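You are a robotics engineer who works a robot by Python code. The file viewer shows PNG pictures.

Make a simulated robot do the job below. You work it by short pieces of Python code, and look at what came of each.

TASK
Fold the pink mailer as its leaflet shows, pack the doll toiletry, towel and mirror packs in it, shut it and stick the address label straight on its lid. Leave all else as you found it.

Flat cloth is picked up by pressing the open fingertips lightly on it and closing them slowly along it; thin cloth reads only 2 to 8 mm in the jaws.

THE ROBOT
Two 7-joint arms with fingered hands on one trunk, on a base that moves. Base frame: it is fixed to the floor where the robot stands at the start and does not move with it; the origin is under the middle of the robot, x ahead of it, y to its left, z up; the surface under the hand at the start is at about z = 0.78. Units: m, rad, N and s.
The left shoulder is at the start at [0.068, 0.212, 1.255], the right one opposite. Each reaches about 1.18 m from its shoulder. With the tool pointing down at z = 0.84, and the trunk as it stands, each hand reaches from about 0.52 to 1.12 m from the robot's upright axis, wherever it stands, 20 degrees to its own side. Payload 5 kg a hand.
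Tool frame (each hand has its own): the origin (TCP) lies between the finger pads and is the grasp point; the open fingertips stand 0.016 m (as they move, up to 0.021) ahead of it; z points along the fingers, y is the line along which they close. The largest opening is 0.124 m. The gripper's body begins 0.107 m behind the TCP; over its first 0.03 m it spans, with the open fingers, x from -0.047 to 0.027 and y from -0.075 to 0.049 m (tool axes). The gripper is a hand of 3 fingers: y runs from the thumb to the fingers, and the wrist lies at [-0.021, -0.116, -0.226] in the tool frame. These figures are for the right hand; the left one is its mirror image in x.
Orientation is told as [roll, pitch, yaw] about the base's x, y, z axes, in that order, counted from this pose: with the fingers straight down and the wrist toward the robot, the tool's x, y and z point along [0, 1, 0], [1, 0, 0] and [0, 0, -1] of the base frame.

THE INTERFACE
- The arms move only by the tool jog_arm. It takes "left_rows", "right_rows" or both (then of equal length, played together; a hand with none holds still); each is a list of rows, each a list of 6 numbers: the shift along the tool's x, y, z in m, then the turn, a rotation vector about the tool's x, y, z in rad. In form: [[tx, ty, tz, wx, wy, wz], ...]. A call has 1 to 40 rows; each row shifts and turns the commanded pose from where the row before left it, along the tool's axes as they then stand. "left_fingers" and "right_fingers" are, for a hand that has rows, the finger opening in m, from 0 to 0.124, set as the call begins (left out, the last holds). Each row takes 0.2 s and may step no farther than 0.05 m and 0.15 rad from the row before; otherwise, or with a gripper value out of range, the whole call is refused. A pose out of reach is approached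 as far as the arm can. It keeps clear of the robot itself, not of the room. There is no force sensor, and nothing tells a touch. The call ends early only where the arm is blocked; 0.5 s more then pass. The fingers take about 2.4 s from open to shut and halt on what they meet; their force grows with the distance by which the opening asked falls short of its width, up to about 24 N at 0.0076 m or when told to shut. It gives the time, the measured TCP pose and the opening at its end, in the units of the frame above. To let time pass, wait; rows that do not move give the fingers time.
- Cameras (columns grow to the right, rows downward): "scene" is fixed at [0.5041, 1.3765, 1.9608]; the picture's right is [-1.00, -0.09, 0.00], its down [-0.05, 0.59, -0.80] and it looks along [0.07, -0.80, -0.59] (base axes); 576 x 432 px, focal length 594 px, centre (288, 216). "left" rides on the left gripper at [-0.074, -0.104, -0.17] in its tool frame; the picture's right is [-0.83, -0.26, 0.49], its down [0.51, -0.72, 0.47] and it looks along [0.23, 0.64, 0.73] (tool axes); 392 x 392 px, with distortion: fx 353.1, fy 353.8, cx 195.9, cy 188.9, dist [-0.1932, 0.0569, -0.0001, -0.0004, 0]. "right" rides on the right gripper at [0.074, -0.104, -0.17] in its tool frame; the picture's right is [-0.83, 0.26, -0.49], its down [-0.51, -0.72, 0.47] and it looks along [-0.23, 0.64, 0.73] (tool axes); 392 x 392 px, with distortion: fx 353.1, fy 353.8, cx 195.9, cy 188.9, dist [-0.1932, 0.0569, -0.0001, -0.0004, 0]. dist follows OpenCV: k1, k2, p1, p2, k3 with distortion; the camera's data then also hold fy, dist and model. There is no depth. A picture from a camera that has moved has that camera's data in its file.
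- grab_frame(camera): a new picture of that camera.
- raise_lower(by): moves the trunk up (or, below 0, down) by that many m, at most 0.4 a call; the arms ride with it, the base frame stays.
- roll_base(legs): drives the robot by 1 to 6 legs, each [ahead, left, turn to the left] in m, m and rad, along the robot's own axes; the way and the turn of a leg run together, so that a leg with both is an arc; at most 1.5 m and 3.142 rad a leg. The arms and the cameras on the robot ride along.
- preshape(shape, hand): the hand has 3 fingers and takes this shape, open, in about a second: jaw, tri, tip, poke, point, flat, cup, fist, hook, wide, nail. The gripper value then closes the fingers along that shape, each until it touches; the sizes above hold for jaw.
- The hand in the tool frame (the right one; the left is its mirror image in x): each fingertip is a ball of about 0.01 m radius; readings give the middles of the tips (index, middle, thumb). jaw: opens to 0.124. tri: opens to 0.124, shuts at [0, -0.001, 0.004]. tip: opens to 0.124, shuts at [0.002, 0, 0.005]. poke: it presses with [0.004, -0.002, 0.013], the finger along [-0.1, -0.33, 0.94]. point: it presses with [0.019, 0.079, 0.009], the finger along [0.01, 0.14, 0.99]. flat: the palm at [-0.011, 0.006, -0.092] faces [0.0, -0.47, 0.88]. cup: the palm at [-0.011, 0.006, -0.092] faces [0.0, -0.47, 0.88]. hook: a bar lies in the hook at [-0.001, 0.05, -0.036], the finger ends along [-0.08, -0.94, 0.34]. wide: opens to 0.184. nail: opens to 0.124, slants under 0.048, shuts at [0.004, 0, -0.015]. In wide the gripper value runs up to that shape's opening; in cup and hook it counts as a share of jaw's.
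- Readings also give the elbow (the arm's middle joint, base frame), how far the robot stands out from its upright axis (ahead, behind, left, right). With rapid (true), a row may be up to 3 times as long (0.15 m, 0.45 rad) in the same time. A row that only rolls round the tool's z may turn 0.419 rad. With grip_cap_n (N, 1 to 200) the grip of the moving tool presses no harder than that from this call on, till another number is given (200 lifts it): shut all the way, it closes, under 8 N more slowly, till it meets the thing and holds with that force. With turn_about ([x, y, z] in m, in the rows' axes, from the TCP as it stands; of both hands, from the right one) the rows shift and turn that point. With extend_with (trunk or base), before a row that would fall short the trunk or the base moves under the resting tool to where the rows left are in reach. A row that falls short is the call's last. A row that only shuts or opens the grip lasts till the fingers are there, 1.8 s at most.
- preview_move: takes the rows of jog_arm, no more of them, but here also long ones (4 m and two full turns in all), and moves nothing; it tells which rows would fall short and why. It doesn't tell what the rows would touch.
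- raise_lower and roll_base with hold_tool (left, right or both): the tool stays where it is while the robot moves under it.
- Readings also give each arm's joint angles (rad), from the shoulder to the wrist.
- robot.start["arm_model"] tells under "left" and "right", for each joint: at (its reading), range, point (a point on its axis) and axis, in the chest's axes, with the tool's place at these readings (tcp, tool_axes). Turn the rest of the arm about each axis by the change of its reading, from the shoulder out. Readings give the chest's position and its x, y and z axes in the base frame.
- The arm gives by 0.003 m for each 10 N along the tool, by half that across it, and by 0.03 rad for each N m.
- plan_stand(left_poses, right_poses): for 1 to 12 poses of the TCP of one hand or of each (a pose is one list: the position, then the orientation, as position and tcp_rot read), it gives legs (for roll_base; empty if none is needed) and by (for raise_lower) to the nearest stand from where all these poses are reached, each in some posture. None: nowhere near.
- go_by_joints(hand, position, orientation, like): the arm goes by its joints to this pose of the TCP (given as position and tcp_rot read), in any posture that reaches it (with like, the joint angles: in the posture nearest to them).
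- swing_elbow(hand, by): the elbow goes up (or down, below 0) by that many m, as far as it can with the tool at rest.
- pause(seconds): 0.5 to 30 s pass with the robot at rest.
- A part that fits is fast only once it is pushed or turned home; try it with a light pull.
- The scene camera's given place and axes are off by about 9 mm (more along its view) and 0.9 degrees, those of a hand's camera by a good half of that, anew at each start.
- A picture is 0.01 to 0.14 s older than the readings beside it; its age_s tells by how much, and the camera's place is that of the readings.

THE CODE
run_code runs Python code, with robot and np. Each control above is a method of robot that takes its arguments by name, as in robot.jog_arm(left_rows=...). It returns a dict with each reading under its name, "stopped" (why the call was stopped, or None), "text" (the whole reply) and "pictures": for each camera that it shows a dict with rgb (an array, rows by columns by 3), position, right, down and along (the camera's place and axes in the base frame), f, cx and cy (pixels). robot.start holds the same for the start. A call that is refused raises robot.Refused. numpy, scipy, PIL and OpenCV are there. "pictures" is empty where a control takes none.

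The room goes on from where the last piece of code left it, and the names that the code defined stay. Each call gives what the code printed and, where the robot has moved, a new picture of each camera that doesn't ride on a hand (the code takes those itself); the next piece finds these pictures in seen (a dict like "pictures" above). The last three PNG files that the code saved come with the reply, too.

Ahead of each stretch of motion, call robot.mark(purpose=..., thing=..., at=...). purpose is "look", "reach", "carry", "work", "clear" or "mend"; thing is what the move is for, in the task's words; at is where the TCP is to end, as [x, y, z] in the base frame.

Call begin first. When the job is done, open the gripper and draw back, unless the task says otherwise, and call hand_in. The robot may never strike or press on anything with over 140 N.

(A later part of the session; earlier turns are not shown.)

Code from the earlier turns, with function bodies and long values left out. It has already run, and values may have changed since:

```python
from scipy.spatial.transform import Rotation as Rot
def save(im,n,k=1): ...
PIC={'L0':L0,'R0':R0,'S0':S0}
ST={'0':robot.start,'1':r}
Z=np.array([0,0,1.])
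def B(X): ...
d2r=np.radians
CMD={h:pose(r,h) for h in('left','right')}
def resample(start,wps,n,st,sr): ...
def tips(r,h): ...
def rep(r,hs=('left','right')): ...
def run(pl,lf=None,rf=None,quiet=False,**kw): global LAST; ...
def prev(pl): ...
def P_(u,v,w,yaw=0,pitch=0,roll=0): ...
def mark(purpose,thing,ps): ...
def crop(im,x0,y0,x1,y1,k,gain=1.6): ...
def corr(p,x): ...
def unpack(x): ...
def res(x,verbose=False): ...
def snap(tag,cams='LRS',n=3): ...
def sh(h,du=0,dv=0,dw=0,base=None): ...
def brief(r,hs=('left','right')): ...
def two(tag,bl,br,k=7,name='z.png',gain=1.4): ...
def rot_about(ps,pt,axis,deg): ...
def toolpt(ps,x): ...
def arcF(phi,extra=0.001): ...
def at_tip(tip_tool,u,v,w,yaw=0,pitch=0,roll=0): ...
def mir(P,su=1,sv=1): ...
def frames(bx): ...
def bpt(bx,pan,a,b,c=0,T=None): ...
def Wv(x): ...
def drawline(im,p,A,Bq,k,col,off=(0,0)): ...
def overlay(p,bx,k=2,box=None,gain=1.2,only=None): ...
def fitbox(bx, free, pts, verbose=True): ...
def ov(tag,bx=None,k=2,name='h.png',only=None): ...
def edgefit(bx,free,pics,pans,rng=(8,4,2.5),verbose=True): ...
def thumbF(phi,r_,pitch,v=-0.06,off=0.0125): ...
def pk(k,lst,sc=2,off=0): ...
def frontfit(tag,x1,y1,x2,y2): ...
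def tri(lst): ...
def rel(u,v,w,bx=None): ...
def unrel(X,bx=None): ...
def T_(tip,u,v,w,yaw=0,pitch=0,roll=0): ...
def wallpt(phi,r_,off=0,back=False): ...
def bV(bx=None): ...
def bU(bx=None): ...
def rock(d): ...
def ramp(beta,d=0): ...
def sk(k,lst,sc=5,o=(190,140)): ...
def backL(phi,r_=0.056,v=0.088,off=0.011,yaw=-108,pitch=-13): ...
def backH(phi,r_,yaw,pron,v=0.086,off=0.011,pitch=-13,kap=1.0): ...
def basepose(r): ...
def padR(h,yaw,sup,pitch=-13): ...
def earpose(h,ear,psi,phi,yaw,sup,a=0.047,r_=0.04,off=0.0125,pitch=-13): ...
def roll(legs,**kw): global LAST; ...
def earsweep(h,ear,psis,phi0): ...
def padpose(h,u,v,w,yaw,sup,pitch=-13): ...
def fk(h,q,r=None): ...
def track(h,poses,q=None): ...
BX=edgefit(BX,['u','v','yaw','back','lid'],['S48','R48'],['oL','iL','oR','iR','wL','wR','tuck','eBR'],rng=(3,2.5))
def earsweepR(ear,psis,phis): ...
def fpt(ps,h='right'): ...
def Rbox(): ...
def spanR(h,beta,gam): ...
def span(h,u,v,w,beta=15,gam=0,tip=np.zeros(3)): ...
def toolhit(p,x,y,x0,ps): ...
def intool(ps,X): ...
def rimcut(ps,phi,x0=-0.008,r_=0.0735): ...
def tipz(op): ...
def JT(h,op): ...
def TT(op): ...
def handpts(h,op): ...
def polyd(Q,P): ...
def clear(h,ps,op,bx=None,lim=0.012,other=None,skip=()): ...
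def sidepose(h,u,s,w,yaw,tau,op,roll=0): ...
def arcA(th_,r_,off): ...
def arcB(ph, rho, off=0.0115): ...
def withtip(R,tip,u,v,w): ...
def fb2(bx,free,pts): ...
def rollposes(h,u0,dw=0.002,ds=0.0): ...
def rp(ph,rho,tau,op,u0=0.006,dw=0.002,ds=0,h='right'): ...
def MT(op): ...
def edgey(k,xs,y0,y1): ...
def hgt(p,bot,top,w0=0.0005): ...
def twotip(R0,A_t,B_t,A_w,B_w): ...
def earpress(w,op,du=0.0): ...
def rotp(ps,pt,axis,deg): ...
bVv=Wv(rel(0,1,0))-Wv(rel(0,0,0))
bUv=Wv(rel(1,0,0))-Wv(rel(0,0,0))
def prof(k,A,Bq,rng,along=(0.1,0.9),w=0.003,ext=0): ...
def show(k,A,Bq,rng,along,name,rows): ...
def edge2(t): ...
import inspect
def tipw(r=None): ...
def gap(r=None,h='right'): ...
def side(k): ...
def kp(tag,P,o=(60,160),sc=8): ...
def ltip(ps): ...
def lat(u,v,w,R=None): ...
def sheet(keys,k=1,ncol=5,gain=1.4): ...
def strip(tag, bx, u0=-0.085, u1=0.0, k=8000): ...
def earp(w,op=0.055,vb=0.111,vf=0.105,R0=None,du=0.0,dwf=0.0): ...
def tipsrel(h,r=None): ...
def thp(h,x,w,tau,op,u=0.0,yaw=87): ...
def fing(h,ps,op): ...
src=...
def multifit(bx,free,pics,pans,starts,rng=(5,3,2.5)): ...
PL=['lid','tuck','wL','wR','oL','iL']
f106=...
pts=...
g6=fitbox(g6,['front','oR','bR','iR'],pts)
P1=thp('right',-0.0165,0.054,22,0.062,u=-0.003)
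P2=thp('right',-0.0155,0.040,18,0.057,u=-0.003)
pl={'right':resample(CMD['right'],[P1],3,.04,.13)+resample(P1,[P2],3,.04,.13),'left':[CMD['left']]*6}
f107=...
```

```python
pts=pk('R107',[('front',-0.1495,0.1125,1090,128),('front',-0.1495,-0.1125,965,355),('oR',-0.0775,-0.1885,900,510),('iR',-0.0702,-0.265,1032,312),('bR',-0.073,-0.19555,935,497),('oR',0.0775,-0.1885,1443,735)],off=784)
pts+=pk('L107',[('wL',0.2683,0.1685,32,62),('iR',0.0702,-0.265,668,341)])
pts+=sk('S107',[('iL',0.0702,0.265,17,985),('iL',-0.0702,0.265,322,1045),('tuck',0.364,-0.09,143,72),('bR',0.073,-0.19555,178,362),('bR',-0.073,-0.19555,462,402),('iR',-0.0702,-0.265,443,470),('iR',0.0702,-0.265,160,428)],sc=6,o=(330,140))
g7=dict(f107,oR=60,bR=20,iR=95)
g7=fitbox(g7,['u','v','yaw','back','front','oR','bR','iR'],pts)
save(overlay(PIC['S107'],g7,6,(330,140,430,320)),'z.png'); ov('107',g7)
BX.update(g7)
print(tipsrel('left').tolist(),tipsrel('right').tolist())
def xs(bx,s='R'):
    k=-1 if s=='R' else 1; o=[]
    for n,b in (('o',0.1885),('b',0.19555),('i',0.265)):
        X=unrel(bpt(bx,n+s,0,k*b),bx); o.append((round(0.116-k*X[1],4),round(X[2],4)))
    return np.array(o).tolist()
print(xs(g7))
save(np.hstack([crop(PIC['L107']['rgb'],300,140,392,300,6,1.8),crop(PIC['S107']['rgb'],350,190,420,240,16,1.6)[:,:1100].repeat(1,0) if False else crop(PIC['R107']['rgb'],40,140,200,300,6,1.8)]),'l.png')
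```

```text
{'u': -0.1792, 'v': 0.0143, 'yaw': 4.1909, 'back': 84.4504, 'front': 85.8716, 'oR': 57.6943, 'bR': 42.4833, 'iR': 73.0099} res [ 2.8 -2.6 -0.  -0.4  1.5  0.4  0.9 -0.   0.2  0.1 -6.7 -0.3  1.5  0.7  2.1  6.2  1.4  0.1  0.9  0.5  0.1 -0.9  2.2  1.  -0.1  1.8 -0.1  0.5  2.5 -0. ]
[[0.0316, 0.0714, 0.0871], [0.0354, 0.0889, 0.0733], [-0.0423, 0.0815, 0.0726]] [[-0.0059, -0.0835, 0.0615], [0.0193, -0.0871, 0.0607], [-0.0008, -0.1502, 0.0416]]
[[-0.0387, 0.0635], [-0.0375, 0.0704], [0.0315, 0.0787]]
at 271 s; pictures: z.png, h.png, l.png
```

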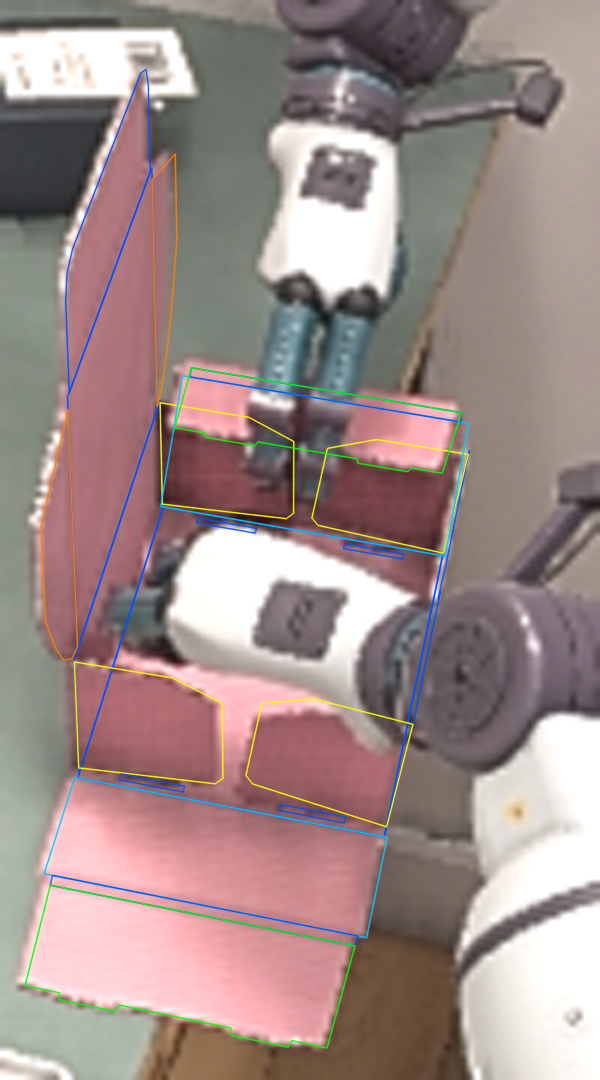

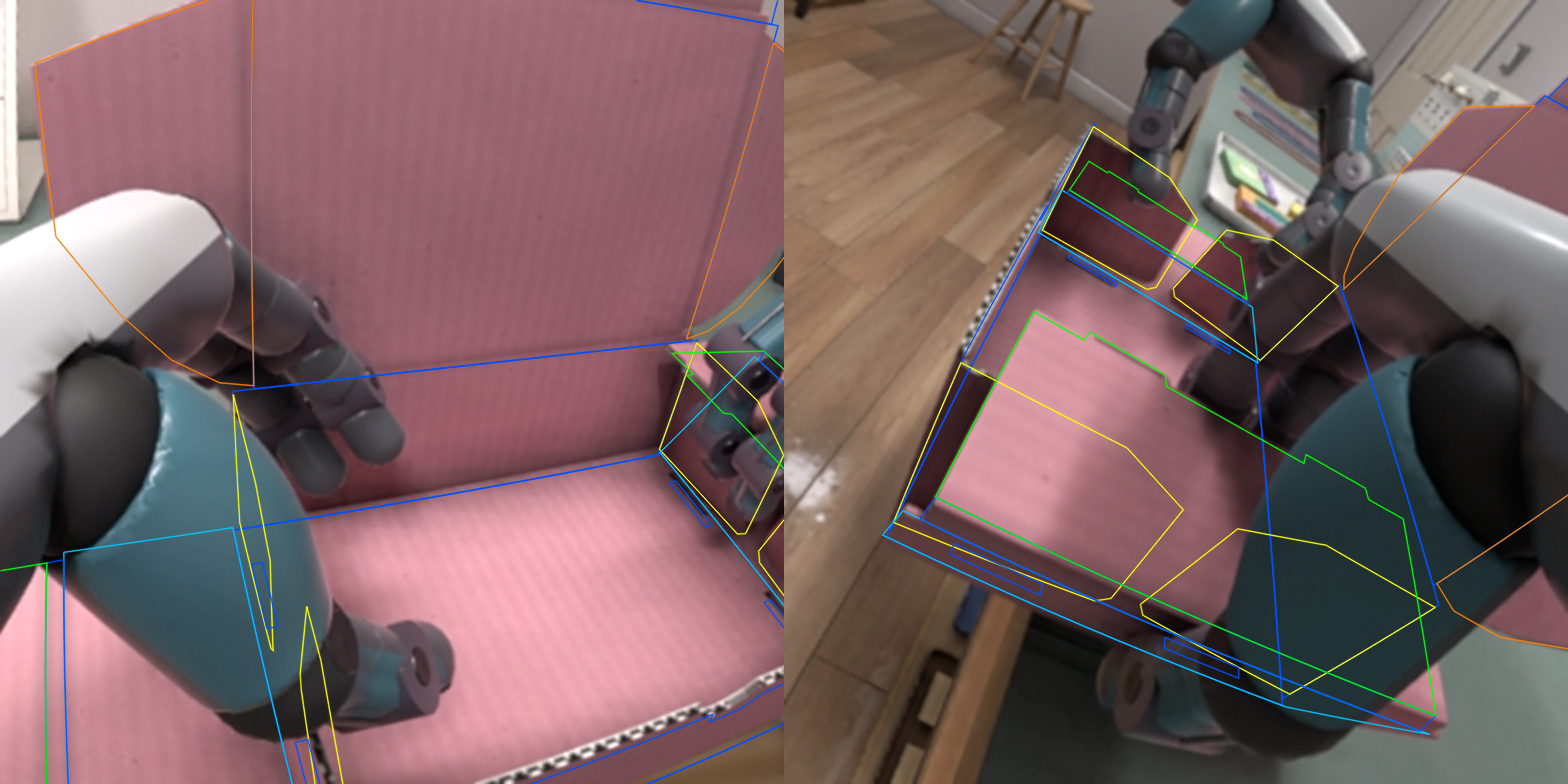

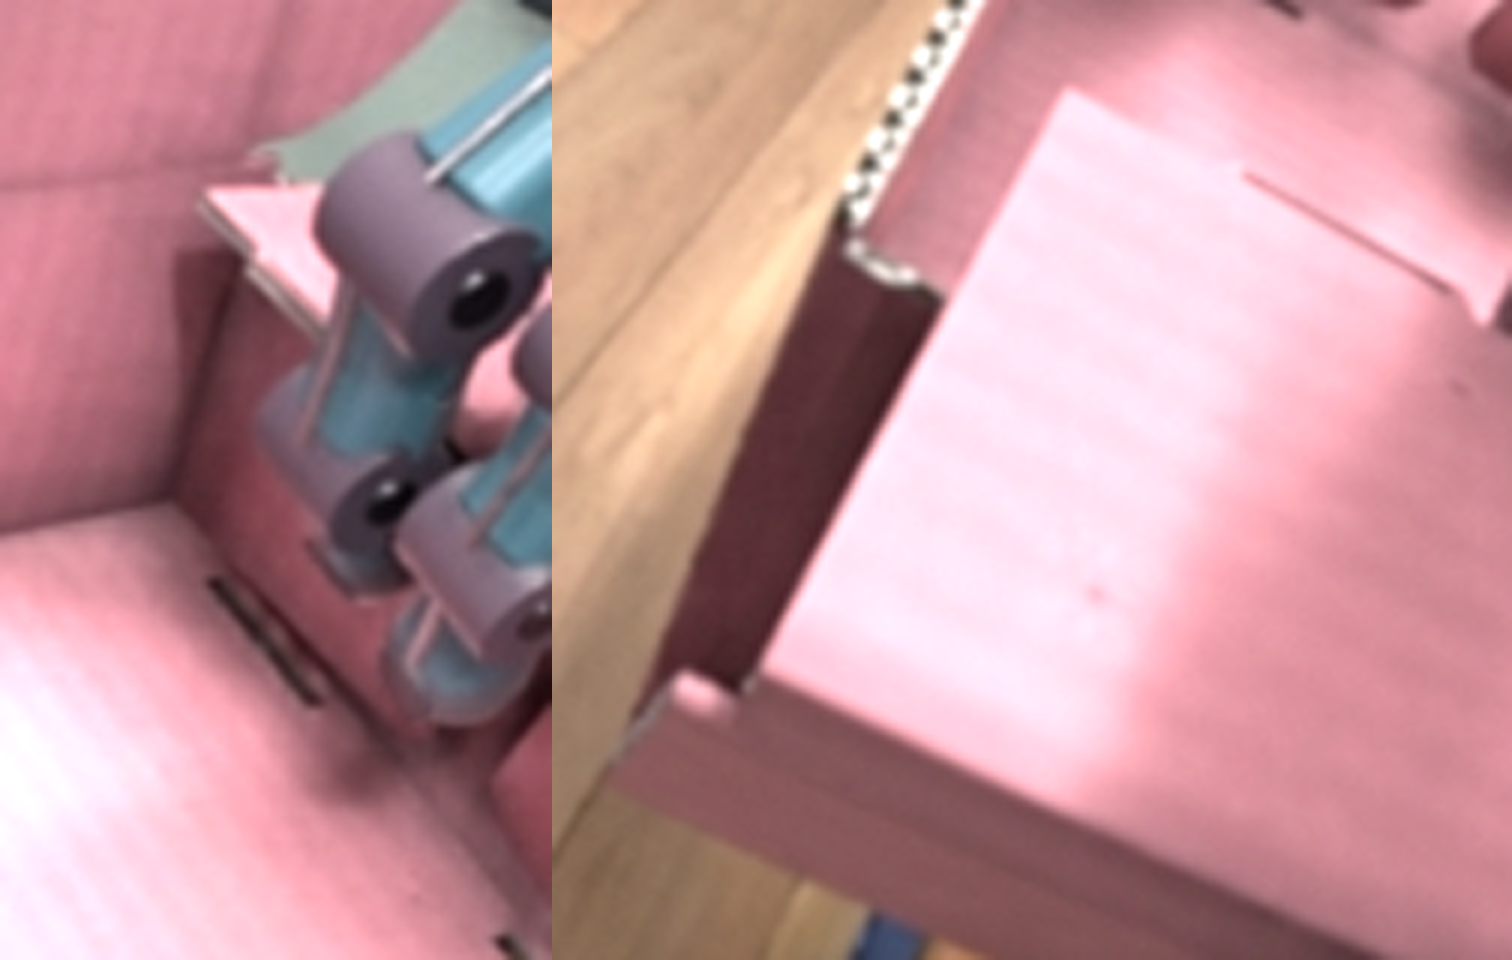

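```python
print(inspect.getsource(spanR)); print(ST['58']['left_tcp_rot'],ST['58']['left_opening'],ST['58']['left_shape']); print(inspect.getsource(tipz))
BX.update(u=-0.1775,v=0.0145,yaw=4.2,back=85,front=85.5)
Rr=thp('right',-0.014,0.05,20,0.057)
for beta in (30,40,50):
  for pit in (0,10,20):
    for v in (0.02,0.04):
        R=Rot.from_rotvec(bVv()*d2r(pit)).as_matrix()@Rot.from_rotvec(bUv()*d2r(beta-40)).as_matrix()@CMD['left'][1] if callable(bUv) else None
        ps=withtip(R,MT(0.055),0.035,v,0.013)
        X=unrel(B(ps[0]+np.array([MT(0.055)*[-0.56,1,1],TT(0.055)])@R.T)).round(3)
        print(beta,pit,v,X.tolist(),clear('left',ps,0.055,BX,other=(Rr,0.06),lim=0.012))
```

```text
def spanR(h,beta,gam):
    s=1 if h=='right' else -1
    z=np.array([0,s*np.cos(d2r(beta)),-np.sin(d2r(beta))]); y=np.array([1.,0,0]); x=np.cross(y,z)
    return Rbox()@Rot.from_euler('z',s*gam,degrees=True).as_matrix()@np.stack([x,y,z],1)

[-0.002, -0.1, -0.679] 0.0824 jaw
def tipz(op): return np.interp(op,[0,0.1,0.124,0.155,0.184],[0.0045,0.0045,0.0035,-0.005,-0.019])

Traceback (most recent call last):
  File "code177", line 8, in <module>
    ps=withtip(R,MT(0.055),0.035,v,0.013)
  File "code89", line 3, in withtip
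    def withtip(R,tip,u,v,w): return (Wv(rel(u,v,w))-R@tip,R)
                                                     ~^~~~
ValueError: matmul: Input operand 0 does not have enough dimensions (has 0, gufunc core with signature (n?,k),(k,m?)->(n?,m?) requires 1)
at 271 s; pictures: none, as the robot has not moved
```

```python
def RUV(ru=0,rv=0,rz=0): return Rot.from_rotvec(Z*d2r(rz)).as_matrix()@Rot.from_rotvec(Wv(rel(0,1,0))*d2r(rv)-Wv(rel(0,0,0))*d2r(rv)).as_matrix()@Rot.from_rotvec((Wv(rel(1,0,0))-Wv(rel(0,0,0)))*d2r(ru)).as_matrix()
for ru in (0,15,30):
  for pit in (10,20,30):
    for v in (0.03,0.05):
        R=RUV(ru,pit)@CMD['left'][1]
        ps=withtip(R,MT(0.055),0.035,v,0.013)
        X=unrel(B(ps[0]+np.array([MT(0.055)*[-0.56,1,1],TT(0.055)])@R.T)).round(3)
        print(ru,pit,v,X.tolist(),clear('left',ps,0.055,BX,other=(Rr,0.06),lim=0.010,skip=('base','table')))
```

```text
0 10 0.03 [[0.035, 0.011, 0.029], [-0.04, 0.022, 0.026]] palm-eBL:2
0 10 0.05 [[0.035, 0.031, 0.029], [-0.04, 0.042, 0.026]] mid-eBL:-7
0 20 0.03 [[0.037, 0.011, 0.029], [-0.037, 0.022, 0.039]] palm-eBL:1 idx-back:7 idx-lid:7
0 20 0.05 [[0.037, 0.031, 0.029], [-0.037, 0.042, 0.039]] mid-eBL:-10 idx-back:7 idx-lid:7
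0 30 0.03 [[0.04, 0.011, 0.028], [-0.031, 0.022, 0.051]] idx-lid:-5 idx-back:-5 palm-eBL:-1 mid-wL:2
0 30 0.05 [[0.04, 0.031, 0.028], [-0.031, 0.042, 0.051]] mid-eBL:-13 idx-lid:-5 idx-back:-5 idx-wL:0
15 10 0.03 [[0.034, 0.008, 0.024], [-0.041, 0.022, 0.024]] 
15 10 0.05 [[0.034, 0.028, 0.024], [-0.041, 0.042, 0.024]] 
15 20 0.03 [[0.036, 0.008, 0.024], [-0.038, 0.022, 0.037]] mid-back:5 mid-lid:6
15 20 0.05 [[0.036, 0.028, 0.024], [-0.038, 0.042, 0.037]] mid-back:5 mid-lid:6
15 30 0.03 [[0.038, 0.008, 0.024], [-0.032, 0.022, 0.049]] idx-lid:-8 mid-back:-6
15 30 0.05 [[0.038, 0.028, 0.024], [-0.032, 0.042, 0.049]] idx-lid:-8 mid-back:-6 mid-wL:-2 mid-eBL:9
30 10 0.03 [[0.033, 0.006, 0.018], [-0.041, 0.023, 0.022]] 
30 10 0.05 [[0.033, 0.026, 0.018], [-0.041, 0.043, 0.022]] 
30 20 0.03 [[0.034, 0.006, 0.018], [-0.038, 0.023, 0.035]] mid-lid:4 mid-back:4
30 20 0.05 [[0.034, 0.026, 0.018], [-0.038, 0.043, 0.035]] mid-lid:4 mid-back:4
30 30 0.03 [[0.034, 0.006, 0.018], [-0.033, 0.023, 0.048]] mid-lid:-9 mid-back:-8
30 30 0.05 [[0.034, 0.026, 0.018], [-0.033, 0.043, 0.048]] mid-lid:-9 mid-back:-8
at 271 s; pictures: none, as the robot has not moved
```

```python
Rp=RUV(12,9)@CMD['left'][1]
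Pa=withtip(Rp,MT(0.055),0.037,0.044,0.020); Pb=withtip(Rp,MT(0.055),0.037,0.043,0.008)
pl={'left':resample(CMD['left'],[Pa],3,.04,.13)+resample(Pa,[Pb],2,.04,.13)}
for p in pl['left']: print(clear('left',p,0.055,BX,other=(CMD['right'],0.124),lim=0.010,skip=('table',)))
print(clear('right',CMD['right'],0.124,BX,other=(Pb,0.055),lim=0.012))
prev(pl)
mark('mend','base of the mailer',Pb)
r=run(pl)
r=robot.preshape(shape='jaw',hand='right'); LAST=r; rep(r,('right',))
snap('108')
f108=multifit(BX,['u','v','yaw','back'],['S108','L108'],PL,[dict(back=bk) for bk in (78,85)])
save(overlay(PIC['S108'],f108,6,(330,140,430,320)),'z.png'); ov('108',f108)
```

```text
mid-eBL:7

midT-base:7
midT-base:1
midT-base:-5

every row is in reach
left fingertips at the last pose, as now bent (base frame): [[0.397, -0.067, 0.799], [0.403, -0.048, 0.788], [0.326, -0.041, 0.798]]
t 272.3 stopped None
left [-0.1811  0.0449  0.0266] [  0.1   0.1 -28.8] err mm [-0.3 -3.4  6.1] deg 1.2 open 0.0561 elbow [-0.51  0.54  0.08] q [0.976, 0.298, -0.97, 1.916, 0.251, -1.232, 1.264]
   tips [[-0.144, 0.0357, 0.0258], [-0.1444, 0.0557, 0.0153], [-0.2197, 0.043, 0.0241]]
EXTRA ["left joints allow a turn about the tool's z of: [1.047, -1.047]"]
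t 273.2 stopped None
right [-0.1712 -0.0977  0.0564] [ 91.  -18.1  -0.2] err mm [-0.8  1.6  1. ] deg 0.4 open 0.119 elbow [-0.44 -0.37  0.55] q [-0.78, 2.227, 0.443, 1.55, 0.11, 0.897, 0.944]
   tips [[-0.1816, -0.0305, 0.074], [-0.156, -0.0292, 0.0722], [-0.1712, -0.1625, 0.0322]]
89 0.27 {'u': -0.1762, 'v': 0.0141, 'yaw': 3.7201, 'back': 75.1209}
31 1.59 {'u': -0.1649, 'v': 0.0134, 'yaw': 7.486, 'back': 88.4879}
at 273 s; pictures: scene, z.png, h.png
```

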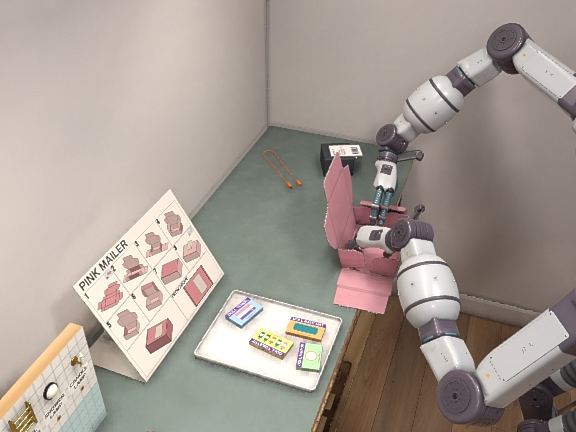

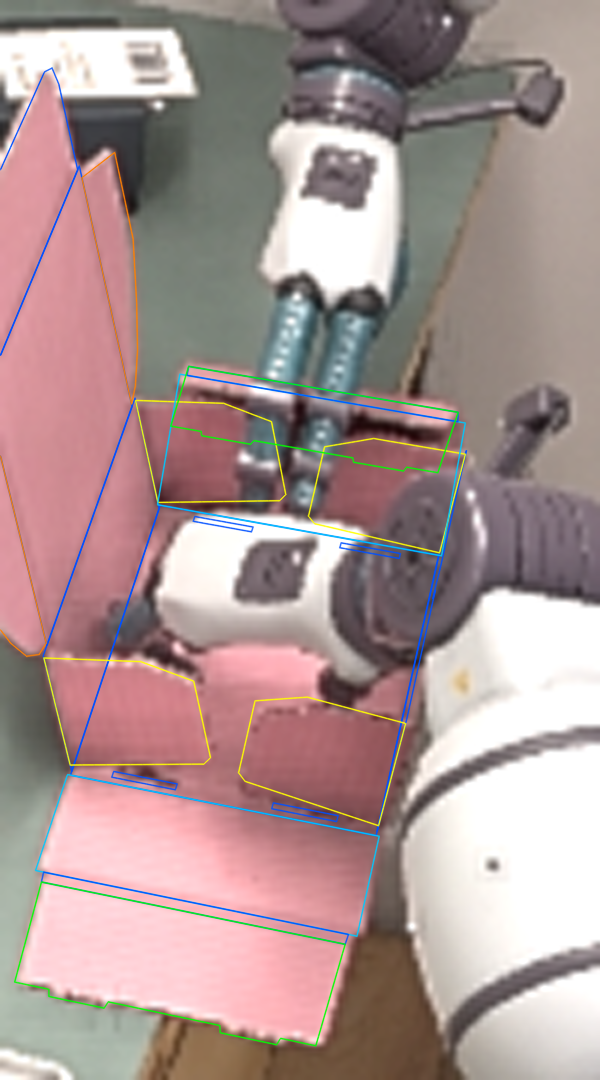

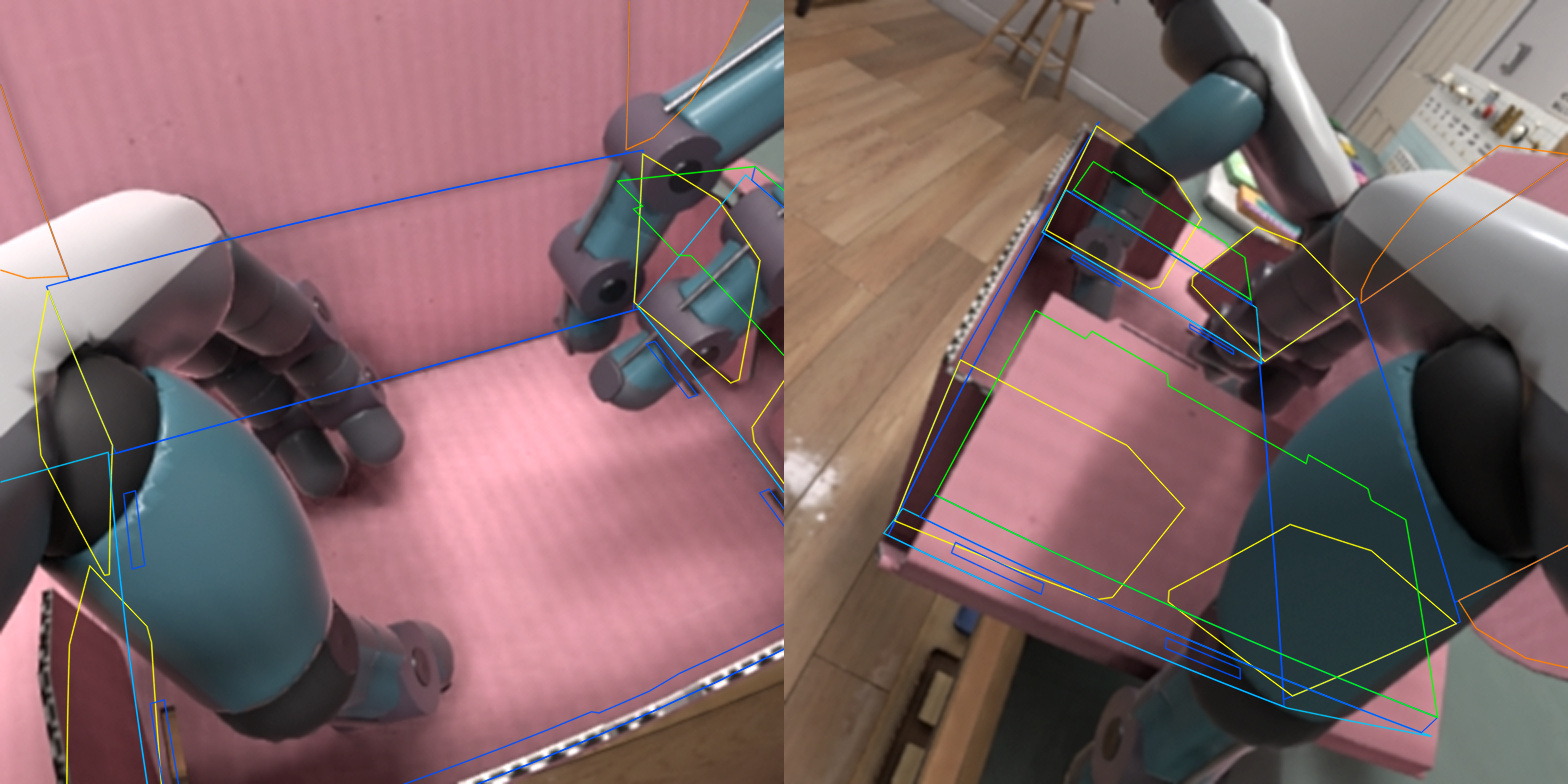

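```python
pts=pk('R108',[('front',-0.1495,0.1125,1087,127),('front',-0.1495,-0.1125,947,360),('oR',-0.0775,-0.1885,885,558),('iR',-0.0702,-0.265,1052,293),('bR',-0.073,-0.19555,909,553),('bR',0.073,-0.19555,1437,762)],off=784)
pts+=sk('S108',[('iL',0.0702,0.265,17,985),('iL',-0.0702,0.265,320,1045),('bR',0.073,-0.19555,188,364),('iR',-0.0702,-0.265,457,427),('iR',0.0702,-0.265,178,385)],sc=6,o=(330,140))
g8=dict(f108,oR=52,bR=30,iR=70,front=82)
g8=fitbox(g8,['u','v','front','oR','bR','iR'],pts)
ov('108',g8); print(xs(g8)); print(bpt(g8,'eBR',0.1437,-0.161),bpt(g8,'eFR',-0.1437,-0.161))
save(np.hstack([crop(PIC['S108']['rgb'],345,190,415,235,16,1.4)]),'z.png')
```

```text
{'u': -0.1756, 'v': 0.0087, 'front': 83.1291, 'oR': 52.414, 'bR': 35.6686, 'iR': 66.3198} res [ 2.6 -2.3 -0.  -0.5 -2.5 -0.2  0.4  0.7  0.8 -1.6  0.1  1.4 -0.  -1.8 -0.5 -1.3  0.6 -0.8 -1.8 -0.5  0.3 -1.1]
[[-0.0442, 0.0597], [-0.0445, 0.0667], [0.0182, 0.0967]]
[-0.1214 -0.0993  0.0799] [-0.2046 -0.1056  0.0752]
at 273 s; pictures: h.png, z.png
```

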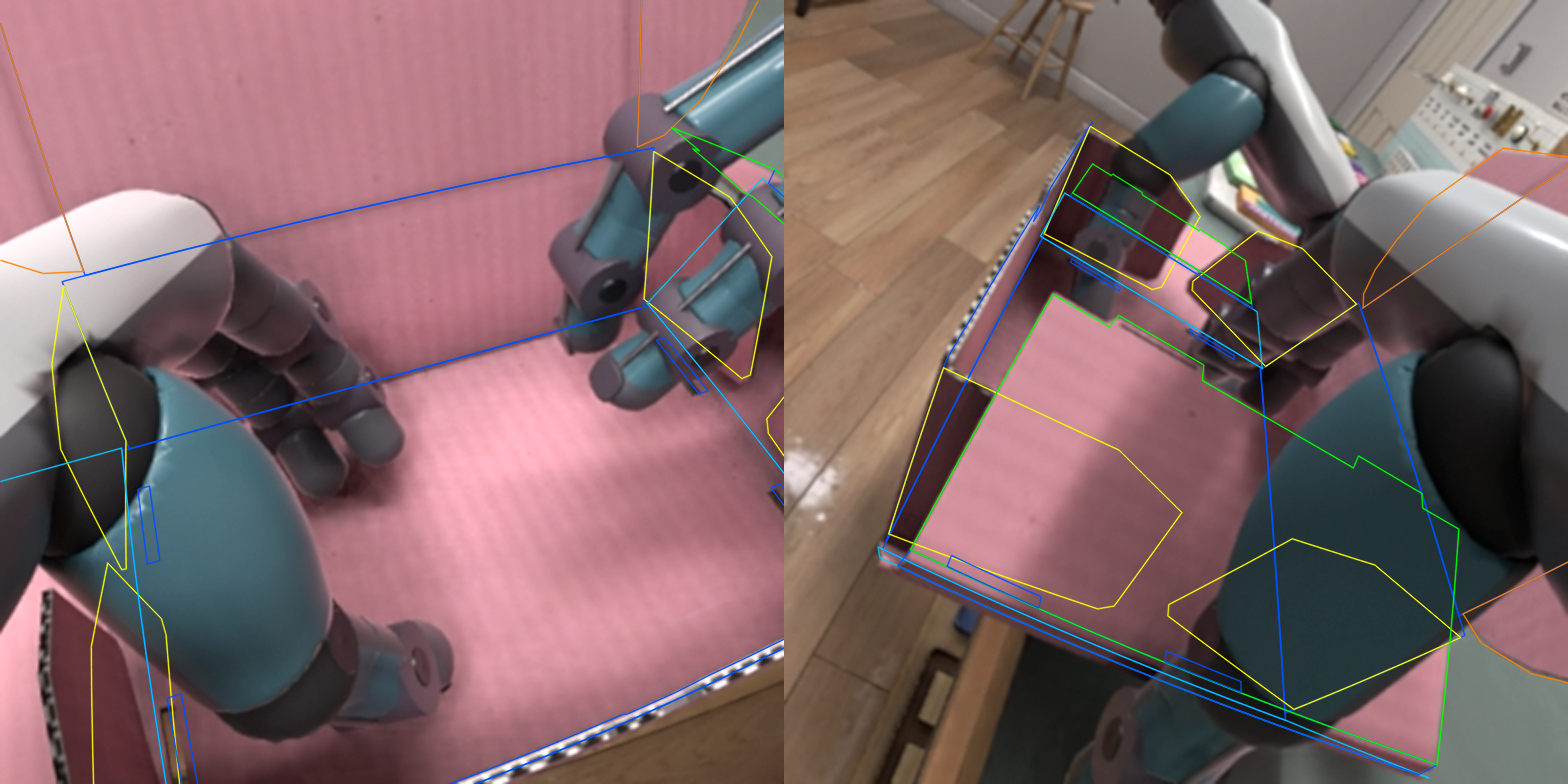

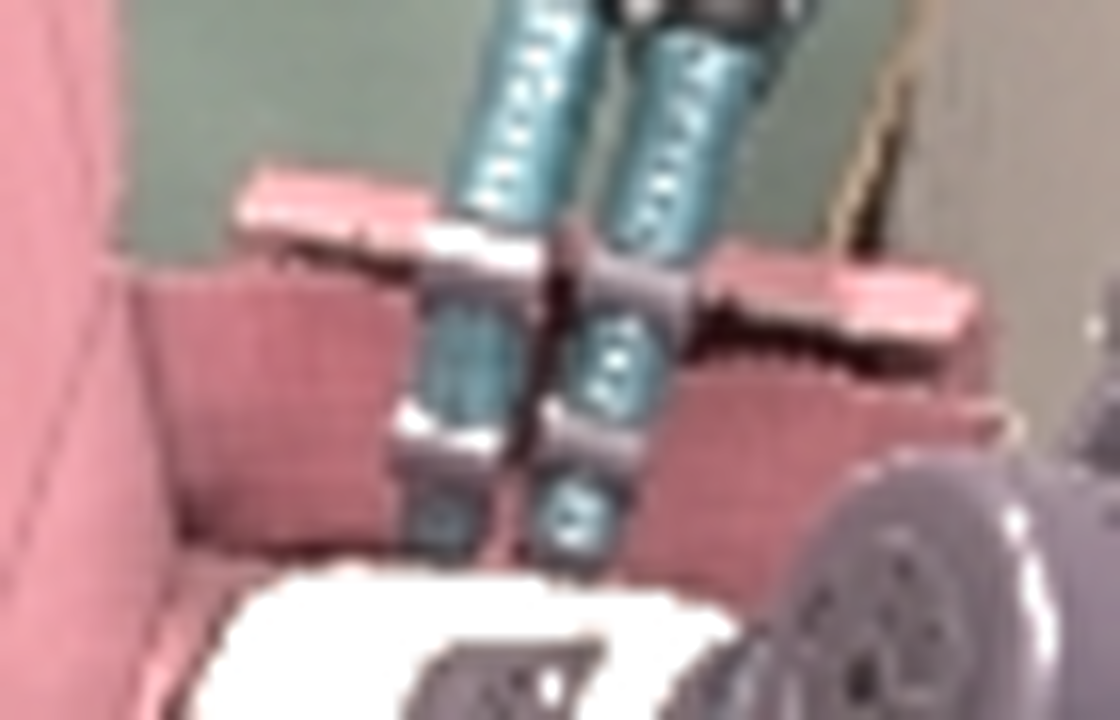

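```python
BX.update(g8); BX.update(u=-0.176,v=0.012,yaw=3.7)
def fp(h,fx,fw,tx,tw,u=0.002,yaw=87.5):
    # hand pose from wanted finger and thumb tip places (mm) in the wall's cross-section
    k=1 if h=='left' else -1; tau=np.degrees(np.arctan2(fw-tw,fx-tx))
    return T_(np.array([0,0,0.004]),u,k*(0.116-(fx+tx)/2000),(fw+tw)/2000,-k*yaw,-tau,0)
H1=fp('right',25,142,-60,70); H2=fp('right',-14,110,-61,63)
pl={'right':resample(CMD['right'],[H1],4,.05,.15)+resample(H1,[H2],5,.04,.13)}
for i,p in enumerate(pl['right']):
    op=max(0.046,0.122-0.0104*(i+1)); print(i,np.array(fing('right',p,op)).tolist(),clear('right',p,op,BX,other=(CMD['left'],0.055),lim=0.012))
C0=fp('right',-4,98,-52,51); C1=fp('right',8.4,87,-40.1,41.2); C2=fp('right',26.6,83,-31.1,48.7); C3=fp('right',40.3,74,-22,51.4); C4=fp('right',46,56,-18,44)
for p,(o,b,sl) in zip((C0,C1,C2,C3,C4),((52,36,25.6),(56,42,8),(68,48,-4),(78,50,-17.5),(85,52,-40))):
    print(clear('right',p,0.046,dict(BX,oR=o,bR=b,iR=180-o-b-sl,back=88,front=88),other=(CMD['left'],0.055),lim=0.012))
full={'right':pl['right']+resample(H2,[C0,C1,C2,C3,C4],12,.02,.1)}
prev(full)
```

```text
0 [[0.0058, 0.0599, 0.0913], [-0.0033, -0.0611, 0.0395]] th-bR:10 th-oR:10 th-iR:11
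1 [[0.0065, 0.0469, 0.1077], [-0.0021, -0.0594, 0.0495]] thT-bR:7 thT-oR:7 thT-iR:9
2 [[0.0071, 0.0338, 0.1234], [-0.0009, -0.0579, 0.0609]] thT-bR:2 thT-oR:2 thT-iR:3
3 [[0.0077, 0.0208, 0.1379], [0.0003, -0.0565, 0.0736]] thT-iR:3 thT-bR:3 thT-oR:7
4 [[0.0075, 0.0123, 0.1312], [0.0005, -0.056, 0.0725]] thT-iR:2 thT-bR:2 thT-oR:6
5 [[0.0073, 0.004, 0.1244], [0.0007, -0.0557, 0.0715]] thT-iR:1 thT-bR:1 thT-oR:5
6 [[0.0071, -0.0042, 0.1174], [0.0009, -0.0554, 0.0707]] thT-iR:0 thT-bR:0 thT-oR:4
7 [[0.007, -0.0098, 0.1128], [0.0009, -0.0579, 0.0675]] thT-iR:2 thT-bR:2 thT-oR:4
8 [[0.007, -0.0142, 0.1093], [0.001, -0.0615, 0.0632]] thT-bR:6 thT-iR:6 thT-oR:6
idxT-iR:-1 thT-oR:-0 thT-bR:-0
idxT-iR:-1 thT-oR:0 thT-bR:6 midT-eBR:7
midT-iR:-1 thT-oR:0 thT-bR:5
midT-iR:-1 thT-oR:0 thT-bR:7
midT-iR:1 thT-oR:4 th-bR:11
every row is in reach
right fingertips at the last pose, as now bent (base frame): [[0.35, -0.114, 0.843], [0.375, -0.12, 0.842], [0.326, -0.252, 0.819]]
at 273 s; pictures: scene
```

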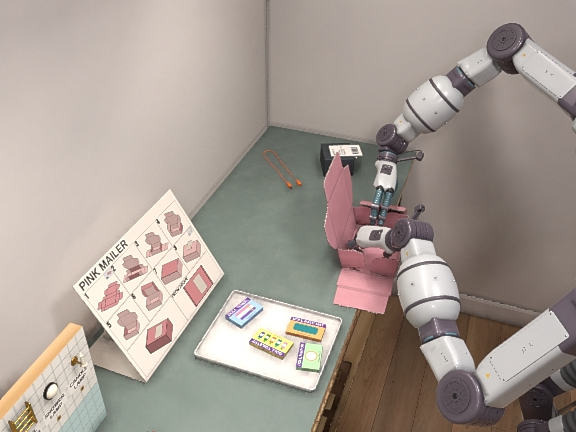

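```python
H1=fp('right',16,142,-69,70); H2=fp('right',-15,110,-62,63)
pl={'right':resample(CMD['right'],[H1],4,.05,.15)+resample(H1,[H2],5,.04,.13),'left':[CMD['left']]*9}
for i,p in enumerate(pl['right']):
    op=max(0.046,0.122-0.0104*(i+1)); print(i,clear('right',p,op,BX,other=(CMD['left'],0.055),lim=0.012))
mark('reach','right inner wall of the mailer',H2)
r=run(pl,rf=0.046)
def xw(h,r=None,side='R'):
    X=tipsrel(h,r); k=-1 if side=='R' else 1
    return np.c_[X[:,0]*1000,(0.116-k*X[:,1])*1000,X[:,2]*1000].round(1).tolist()
print(xw('right'),gap())
snap('109'); ov('109',BX); save(overlay(PIC['S109'],BX,6,(310,140,430,320)),'z.png')
```

```text
0 th-bR:12 th-oR:12
1 thT-bR:11 thT-oR:11 midT-iR:12
2 thT-bR:9 thT-oR:9 thT-iR:10
3 thT-iR:11 thT-bR:11
4 thT-iR:9 thT-bR:9 thT-oR:12
5 thT-iR:6 thT-bR:6 thT-oR:10
6 thT-iR:4 thT-bR:4 thT-oR:8
7 thT-iR:5 thT-bR:5 thT-oR:7
8 thT-bR:7 thT-iR:7 thT-oR:7
t 275.6 stopped None
right [-0.1654 -0.1429  0.0892] [ 91.4 -45.1  -0.4] err mm [-1.4  1.9 -0.1] deg 0.3 open 0.0444 elbow [-0.45 -0.38  0.48] q [-1.021, 2.173, 0.579, 1.26, 0.401, 1.424, 0.756]
   tips [[-0.1737, -0.1167, 0.1087], [-0.1501, -0.1171, 0.1092], [-0.1646, -0.1635, 0.0624]]
left [-0.1817  0.0448  0.0269] [  0.   -0.2 -28.9] err mm [-0.9 -3.4  6.4] deg 1.5 open 0.0556 elbow [-0.51  0.54  0.09] q [0.981, 0.302, -0.979, 1.915, 0.25, -1.225, 1.271]
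   tips [[-0.1447, 0.0356, 0.0263], [-0.1447, 0.0553, 0.0152], [-0.2203, 0.043, 0.0242]]
EXTRA ["left joints allow a turn about the tool's z of: [1.047, -1.047]", "right joints allow a turn about the tool's z of: [2.443, -4.363]"]
[[-6.0, -12.6, 108.7], [17.5, -14.5, 109.2], [0.1, -59.9, 62.4]] 0.045
at 276 s; pictures: scene, h.png, z.png
```

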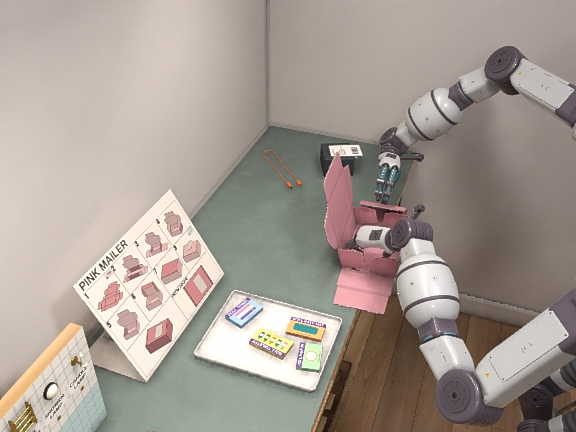

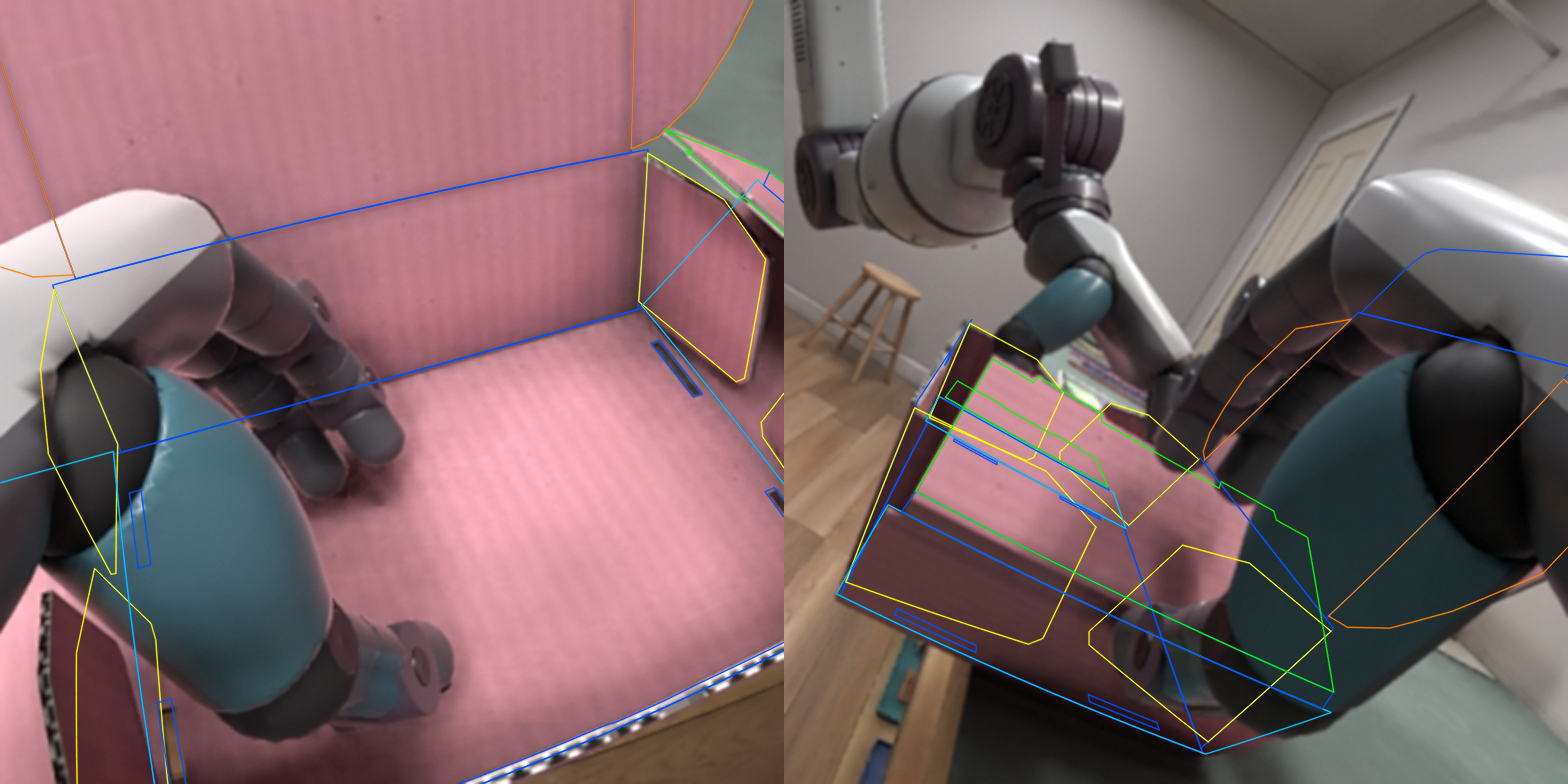

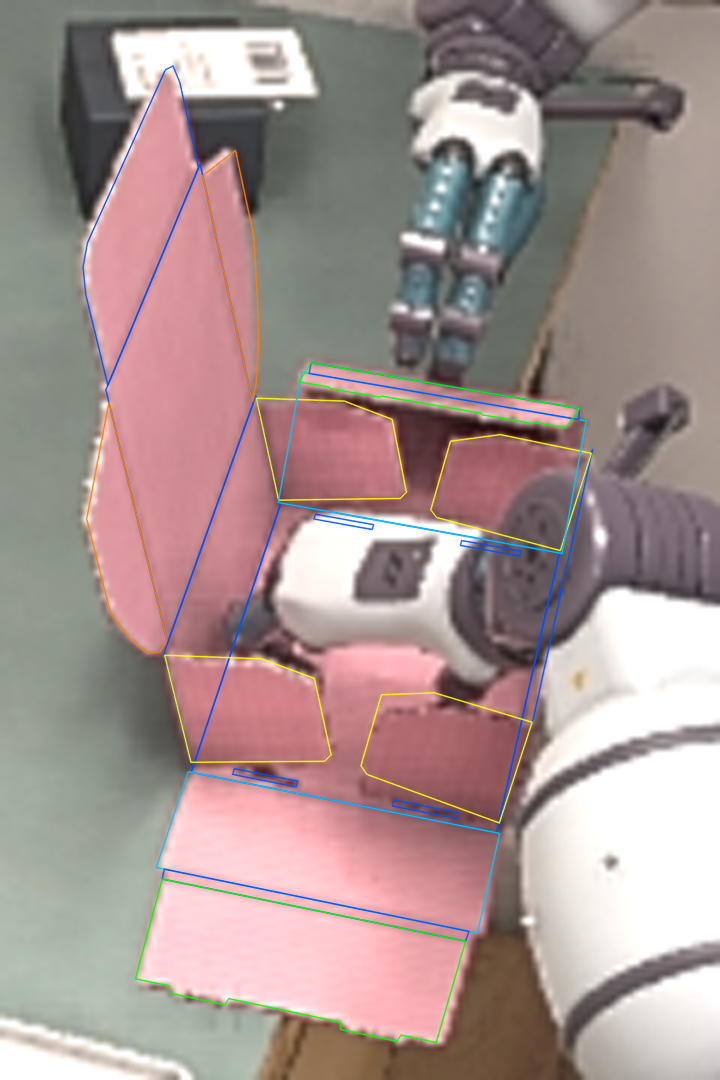

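```python
pl={'right':resample(CMD['right'],[C0,C1,C2,C3,C4],12,.02,.1),'left':[CMD['left']]*12}
mark('work','right inner wall of the mailer',C4)
r=run(pl)
print(xw('right'),gap())
snap('110')
f110=multifit(BX,['u','v','yaw','back'],['S110','L110'],PL,[dict(back=bk) for bk in (82,86,90)])
f110.update(oR=85,bR=52,iR=83,front=86)
ov('110',f110); save(overlay(PIC['S110'],f110,6,(310,140,430,320)),'z.png')
```

```text
t 278.7 stopped None
right [-0.1678 -0.0863  0.0759] [ 91.6 -13.6  -1.1] err mm [-0.4  4.1 22. ] deg 3.2 open 0.0483 elbow [-0.43 -0.34  0.59] q [-0.679, 2.313, 0.33, 1.602, 0.166, 0.833, 0.93]
   tips [[-0.1784, -0.0532, 0.0783], [-0.1535, -0.0573, 0.0827], [-0.1667, -0.1228, 0.0632]]
left [-0.1863  0.0446  0.0269] [  0.1  -0.5 -28.7] err mm [-5.5 -3.6  6.4] deg 1.7 open 0.0559 elbow [-0.52  0.54  0.08] q [0.977, 0.302, -0.981, 1.915, 0.243, -1.223, 1.274]
   tips [[-0.1492, 0.0354, 0.0265], [-0.1481, 0.0564, 0.015], [-0.2248, 0.0428, 0.024]]
EXTRA ["left joints allow a turn about the tool's z of: [1.047, -1.047]", "right joints allow a turn about the tool's z of: [3.665, -6.283]"]
[[-6.6, 51.1, 78.3], [17.9, 45.4, 82.7], [0.6, -19.1, 63.2]] 0.0505
79 0.48 {'u': -0.1752, 'v': 0.014, 'yaw': 4.1318, 'back': 91.1658}
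70 1.02 {'u': -0.1522, 'v': 0.0119, 'yaw': 9.4977, 'back': 94.1432}
at 279 s; pictures: scene, h.png, z.png
```

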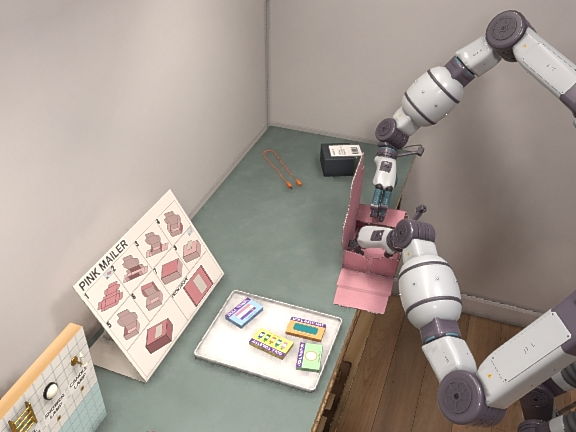

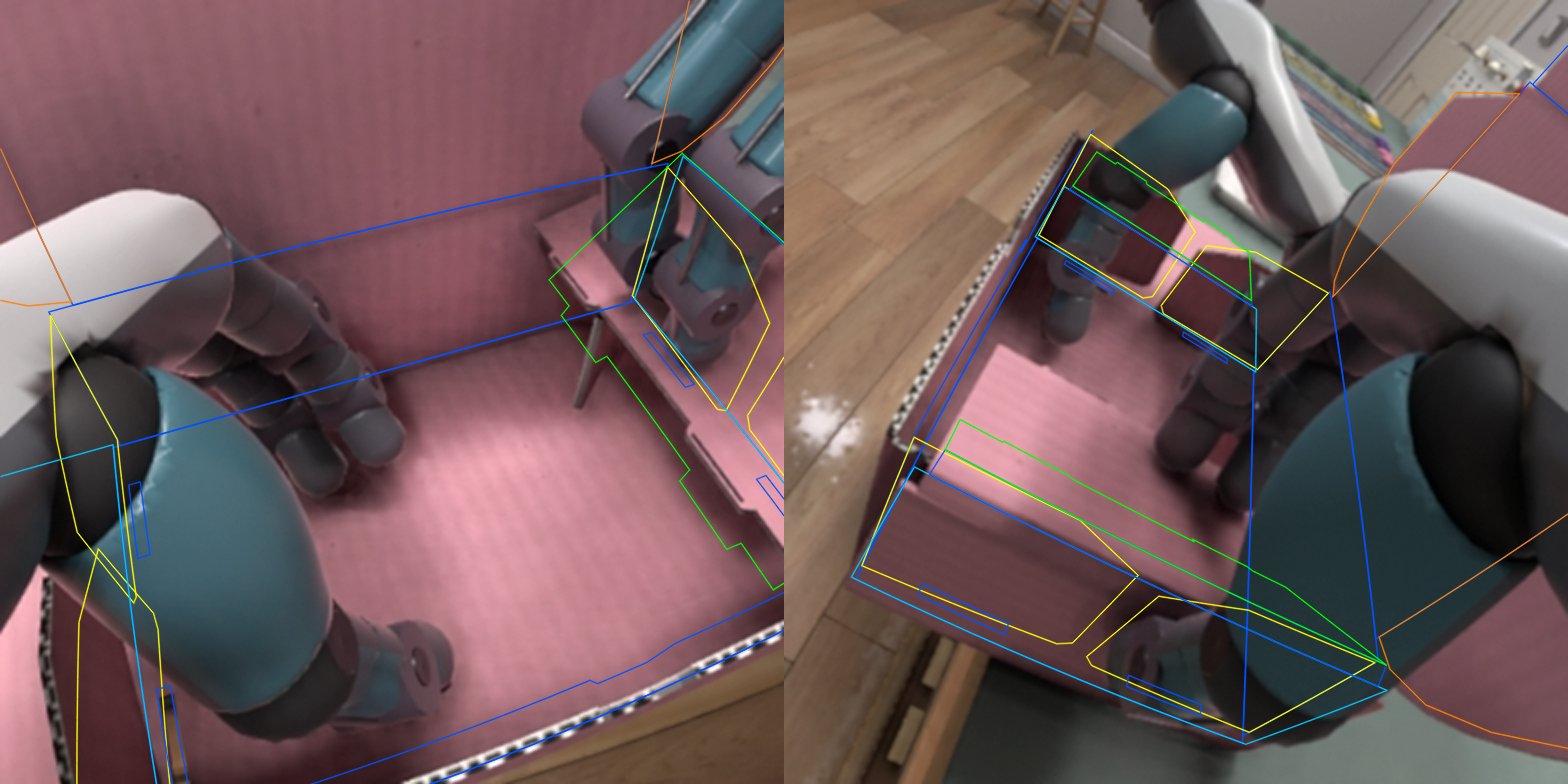

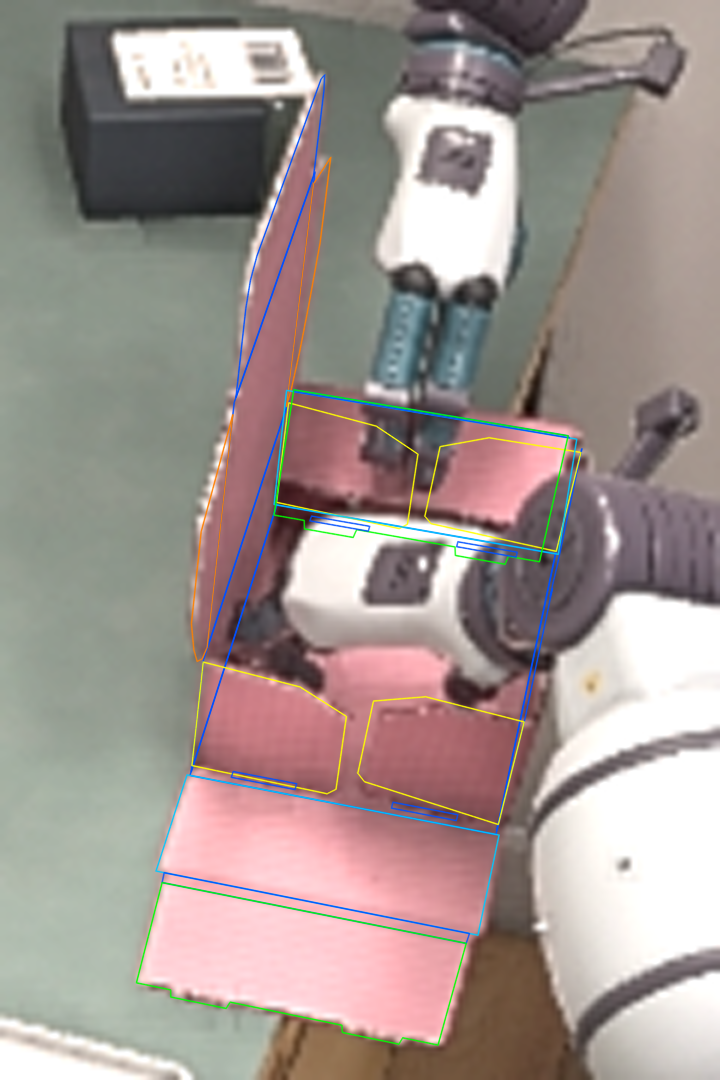

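```python
BX.update(u=-0.1765,v=0.012,yaw=3.9)
D0=fp('right',45,80,-20,58); D1=fp('right',33,97,-19.5,56)
pl={'right':resample(CMD['right'],[D0],2,.04,.13)+resample(D0,[D1],3,.04,.13),'left':[CMD['left']]*5}
mark('mend','right back ear of the mailer',D1)
r=run(pl)
print(xw('right'),gap())
snap('111')
f111=multifit(BX,['u','v','yaw','back'],['S111','L111'],PL,[dict(back=bk) for bk in (76,80,84)])
f111.update(oR=83,bR=36,iR=66,front=84)
ov('111',f111); save(overlay(PIC['S111'],f111,6,(310,140,430,320)),'z.png')
```

```text
t 281.0 stopped None
right [-0.1691 -0.0981  0.0787] [ 91.7 -38.   -0.3] err mm [-2.1  1.2 -1. ] deg 0.3 open 0.0456 elbow [-0.45 -0.37  0.5 ] q [-0.939, 2.197, 0.534, 1.396, 0.351, 1.227, 0.768]
   tips [[-0.1788, -0.0695, 0.0935], [-0.1538, -0.0686, 0.0949], [-0.1685, -0.1226, 0.0546]]
left [-0.1846  0.0462  0.0264] [  0.3   0.2 -28.7] err mm [-3.9 -2.   5.9] deg 1.1 open 0.0544 elbow [-0.51  0.54  0.09] q [0.981, 0.302, -0.979, 1.916, 0.251, -1.234, 1.274]
   tips [[-0.1476, 0.0371, 0.0256], [-0.1503, 0.0578, 0.0161], [-0.2232, 0.0443, 0.0239]]
EXTRA ["left joints allow a turn about the tool's z of: [1.047, -1.047]", "right joints allow a turn about the tool's z of: [4.712, -6.283]"]
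[[-7.8, 34.9, 93.5], [17.2, 34.0, 94.9], [-1.2, -18.9, 54.6]] 0.0451
96 0.29 {'u': -0.1763, 'v': 0.0143, 'yaw': 3.5738, 'back': 76.7511}
93 0.28 {'u': -0.1763, 'v': 0.0142, 'yaw': 3.5793, 'back': 76.7405}
at 281 s; pictures: scene, h.png, z.png
```

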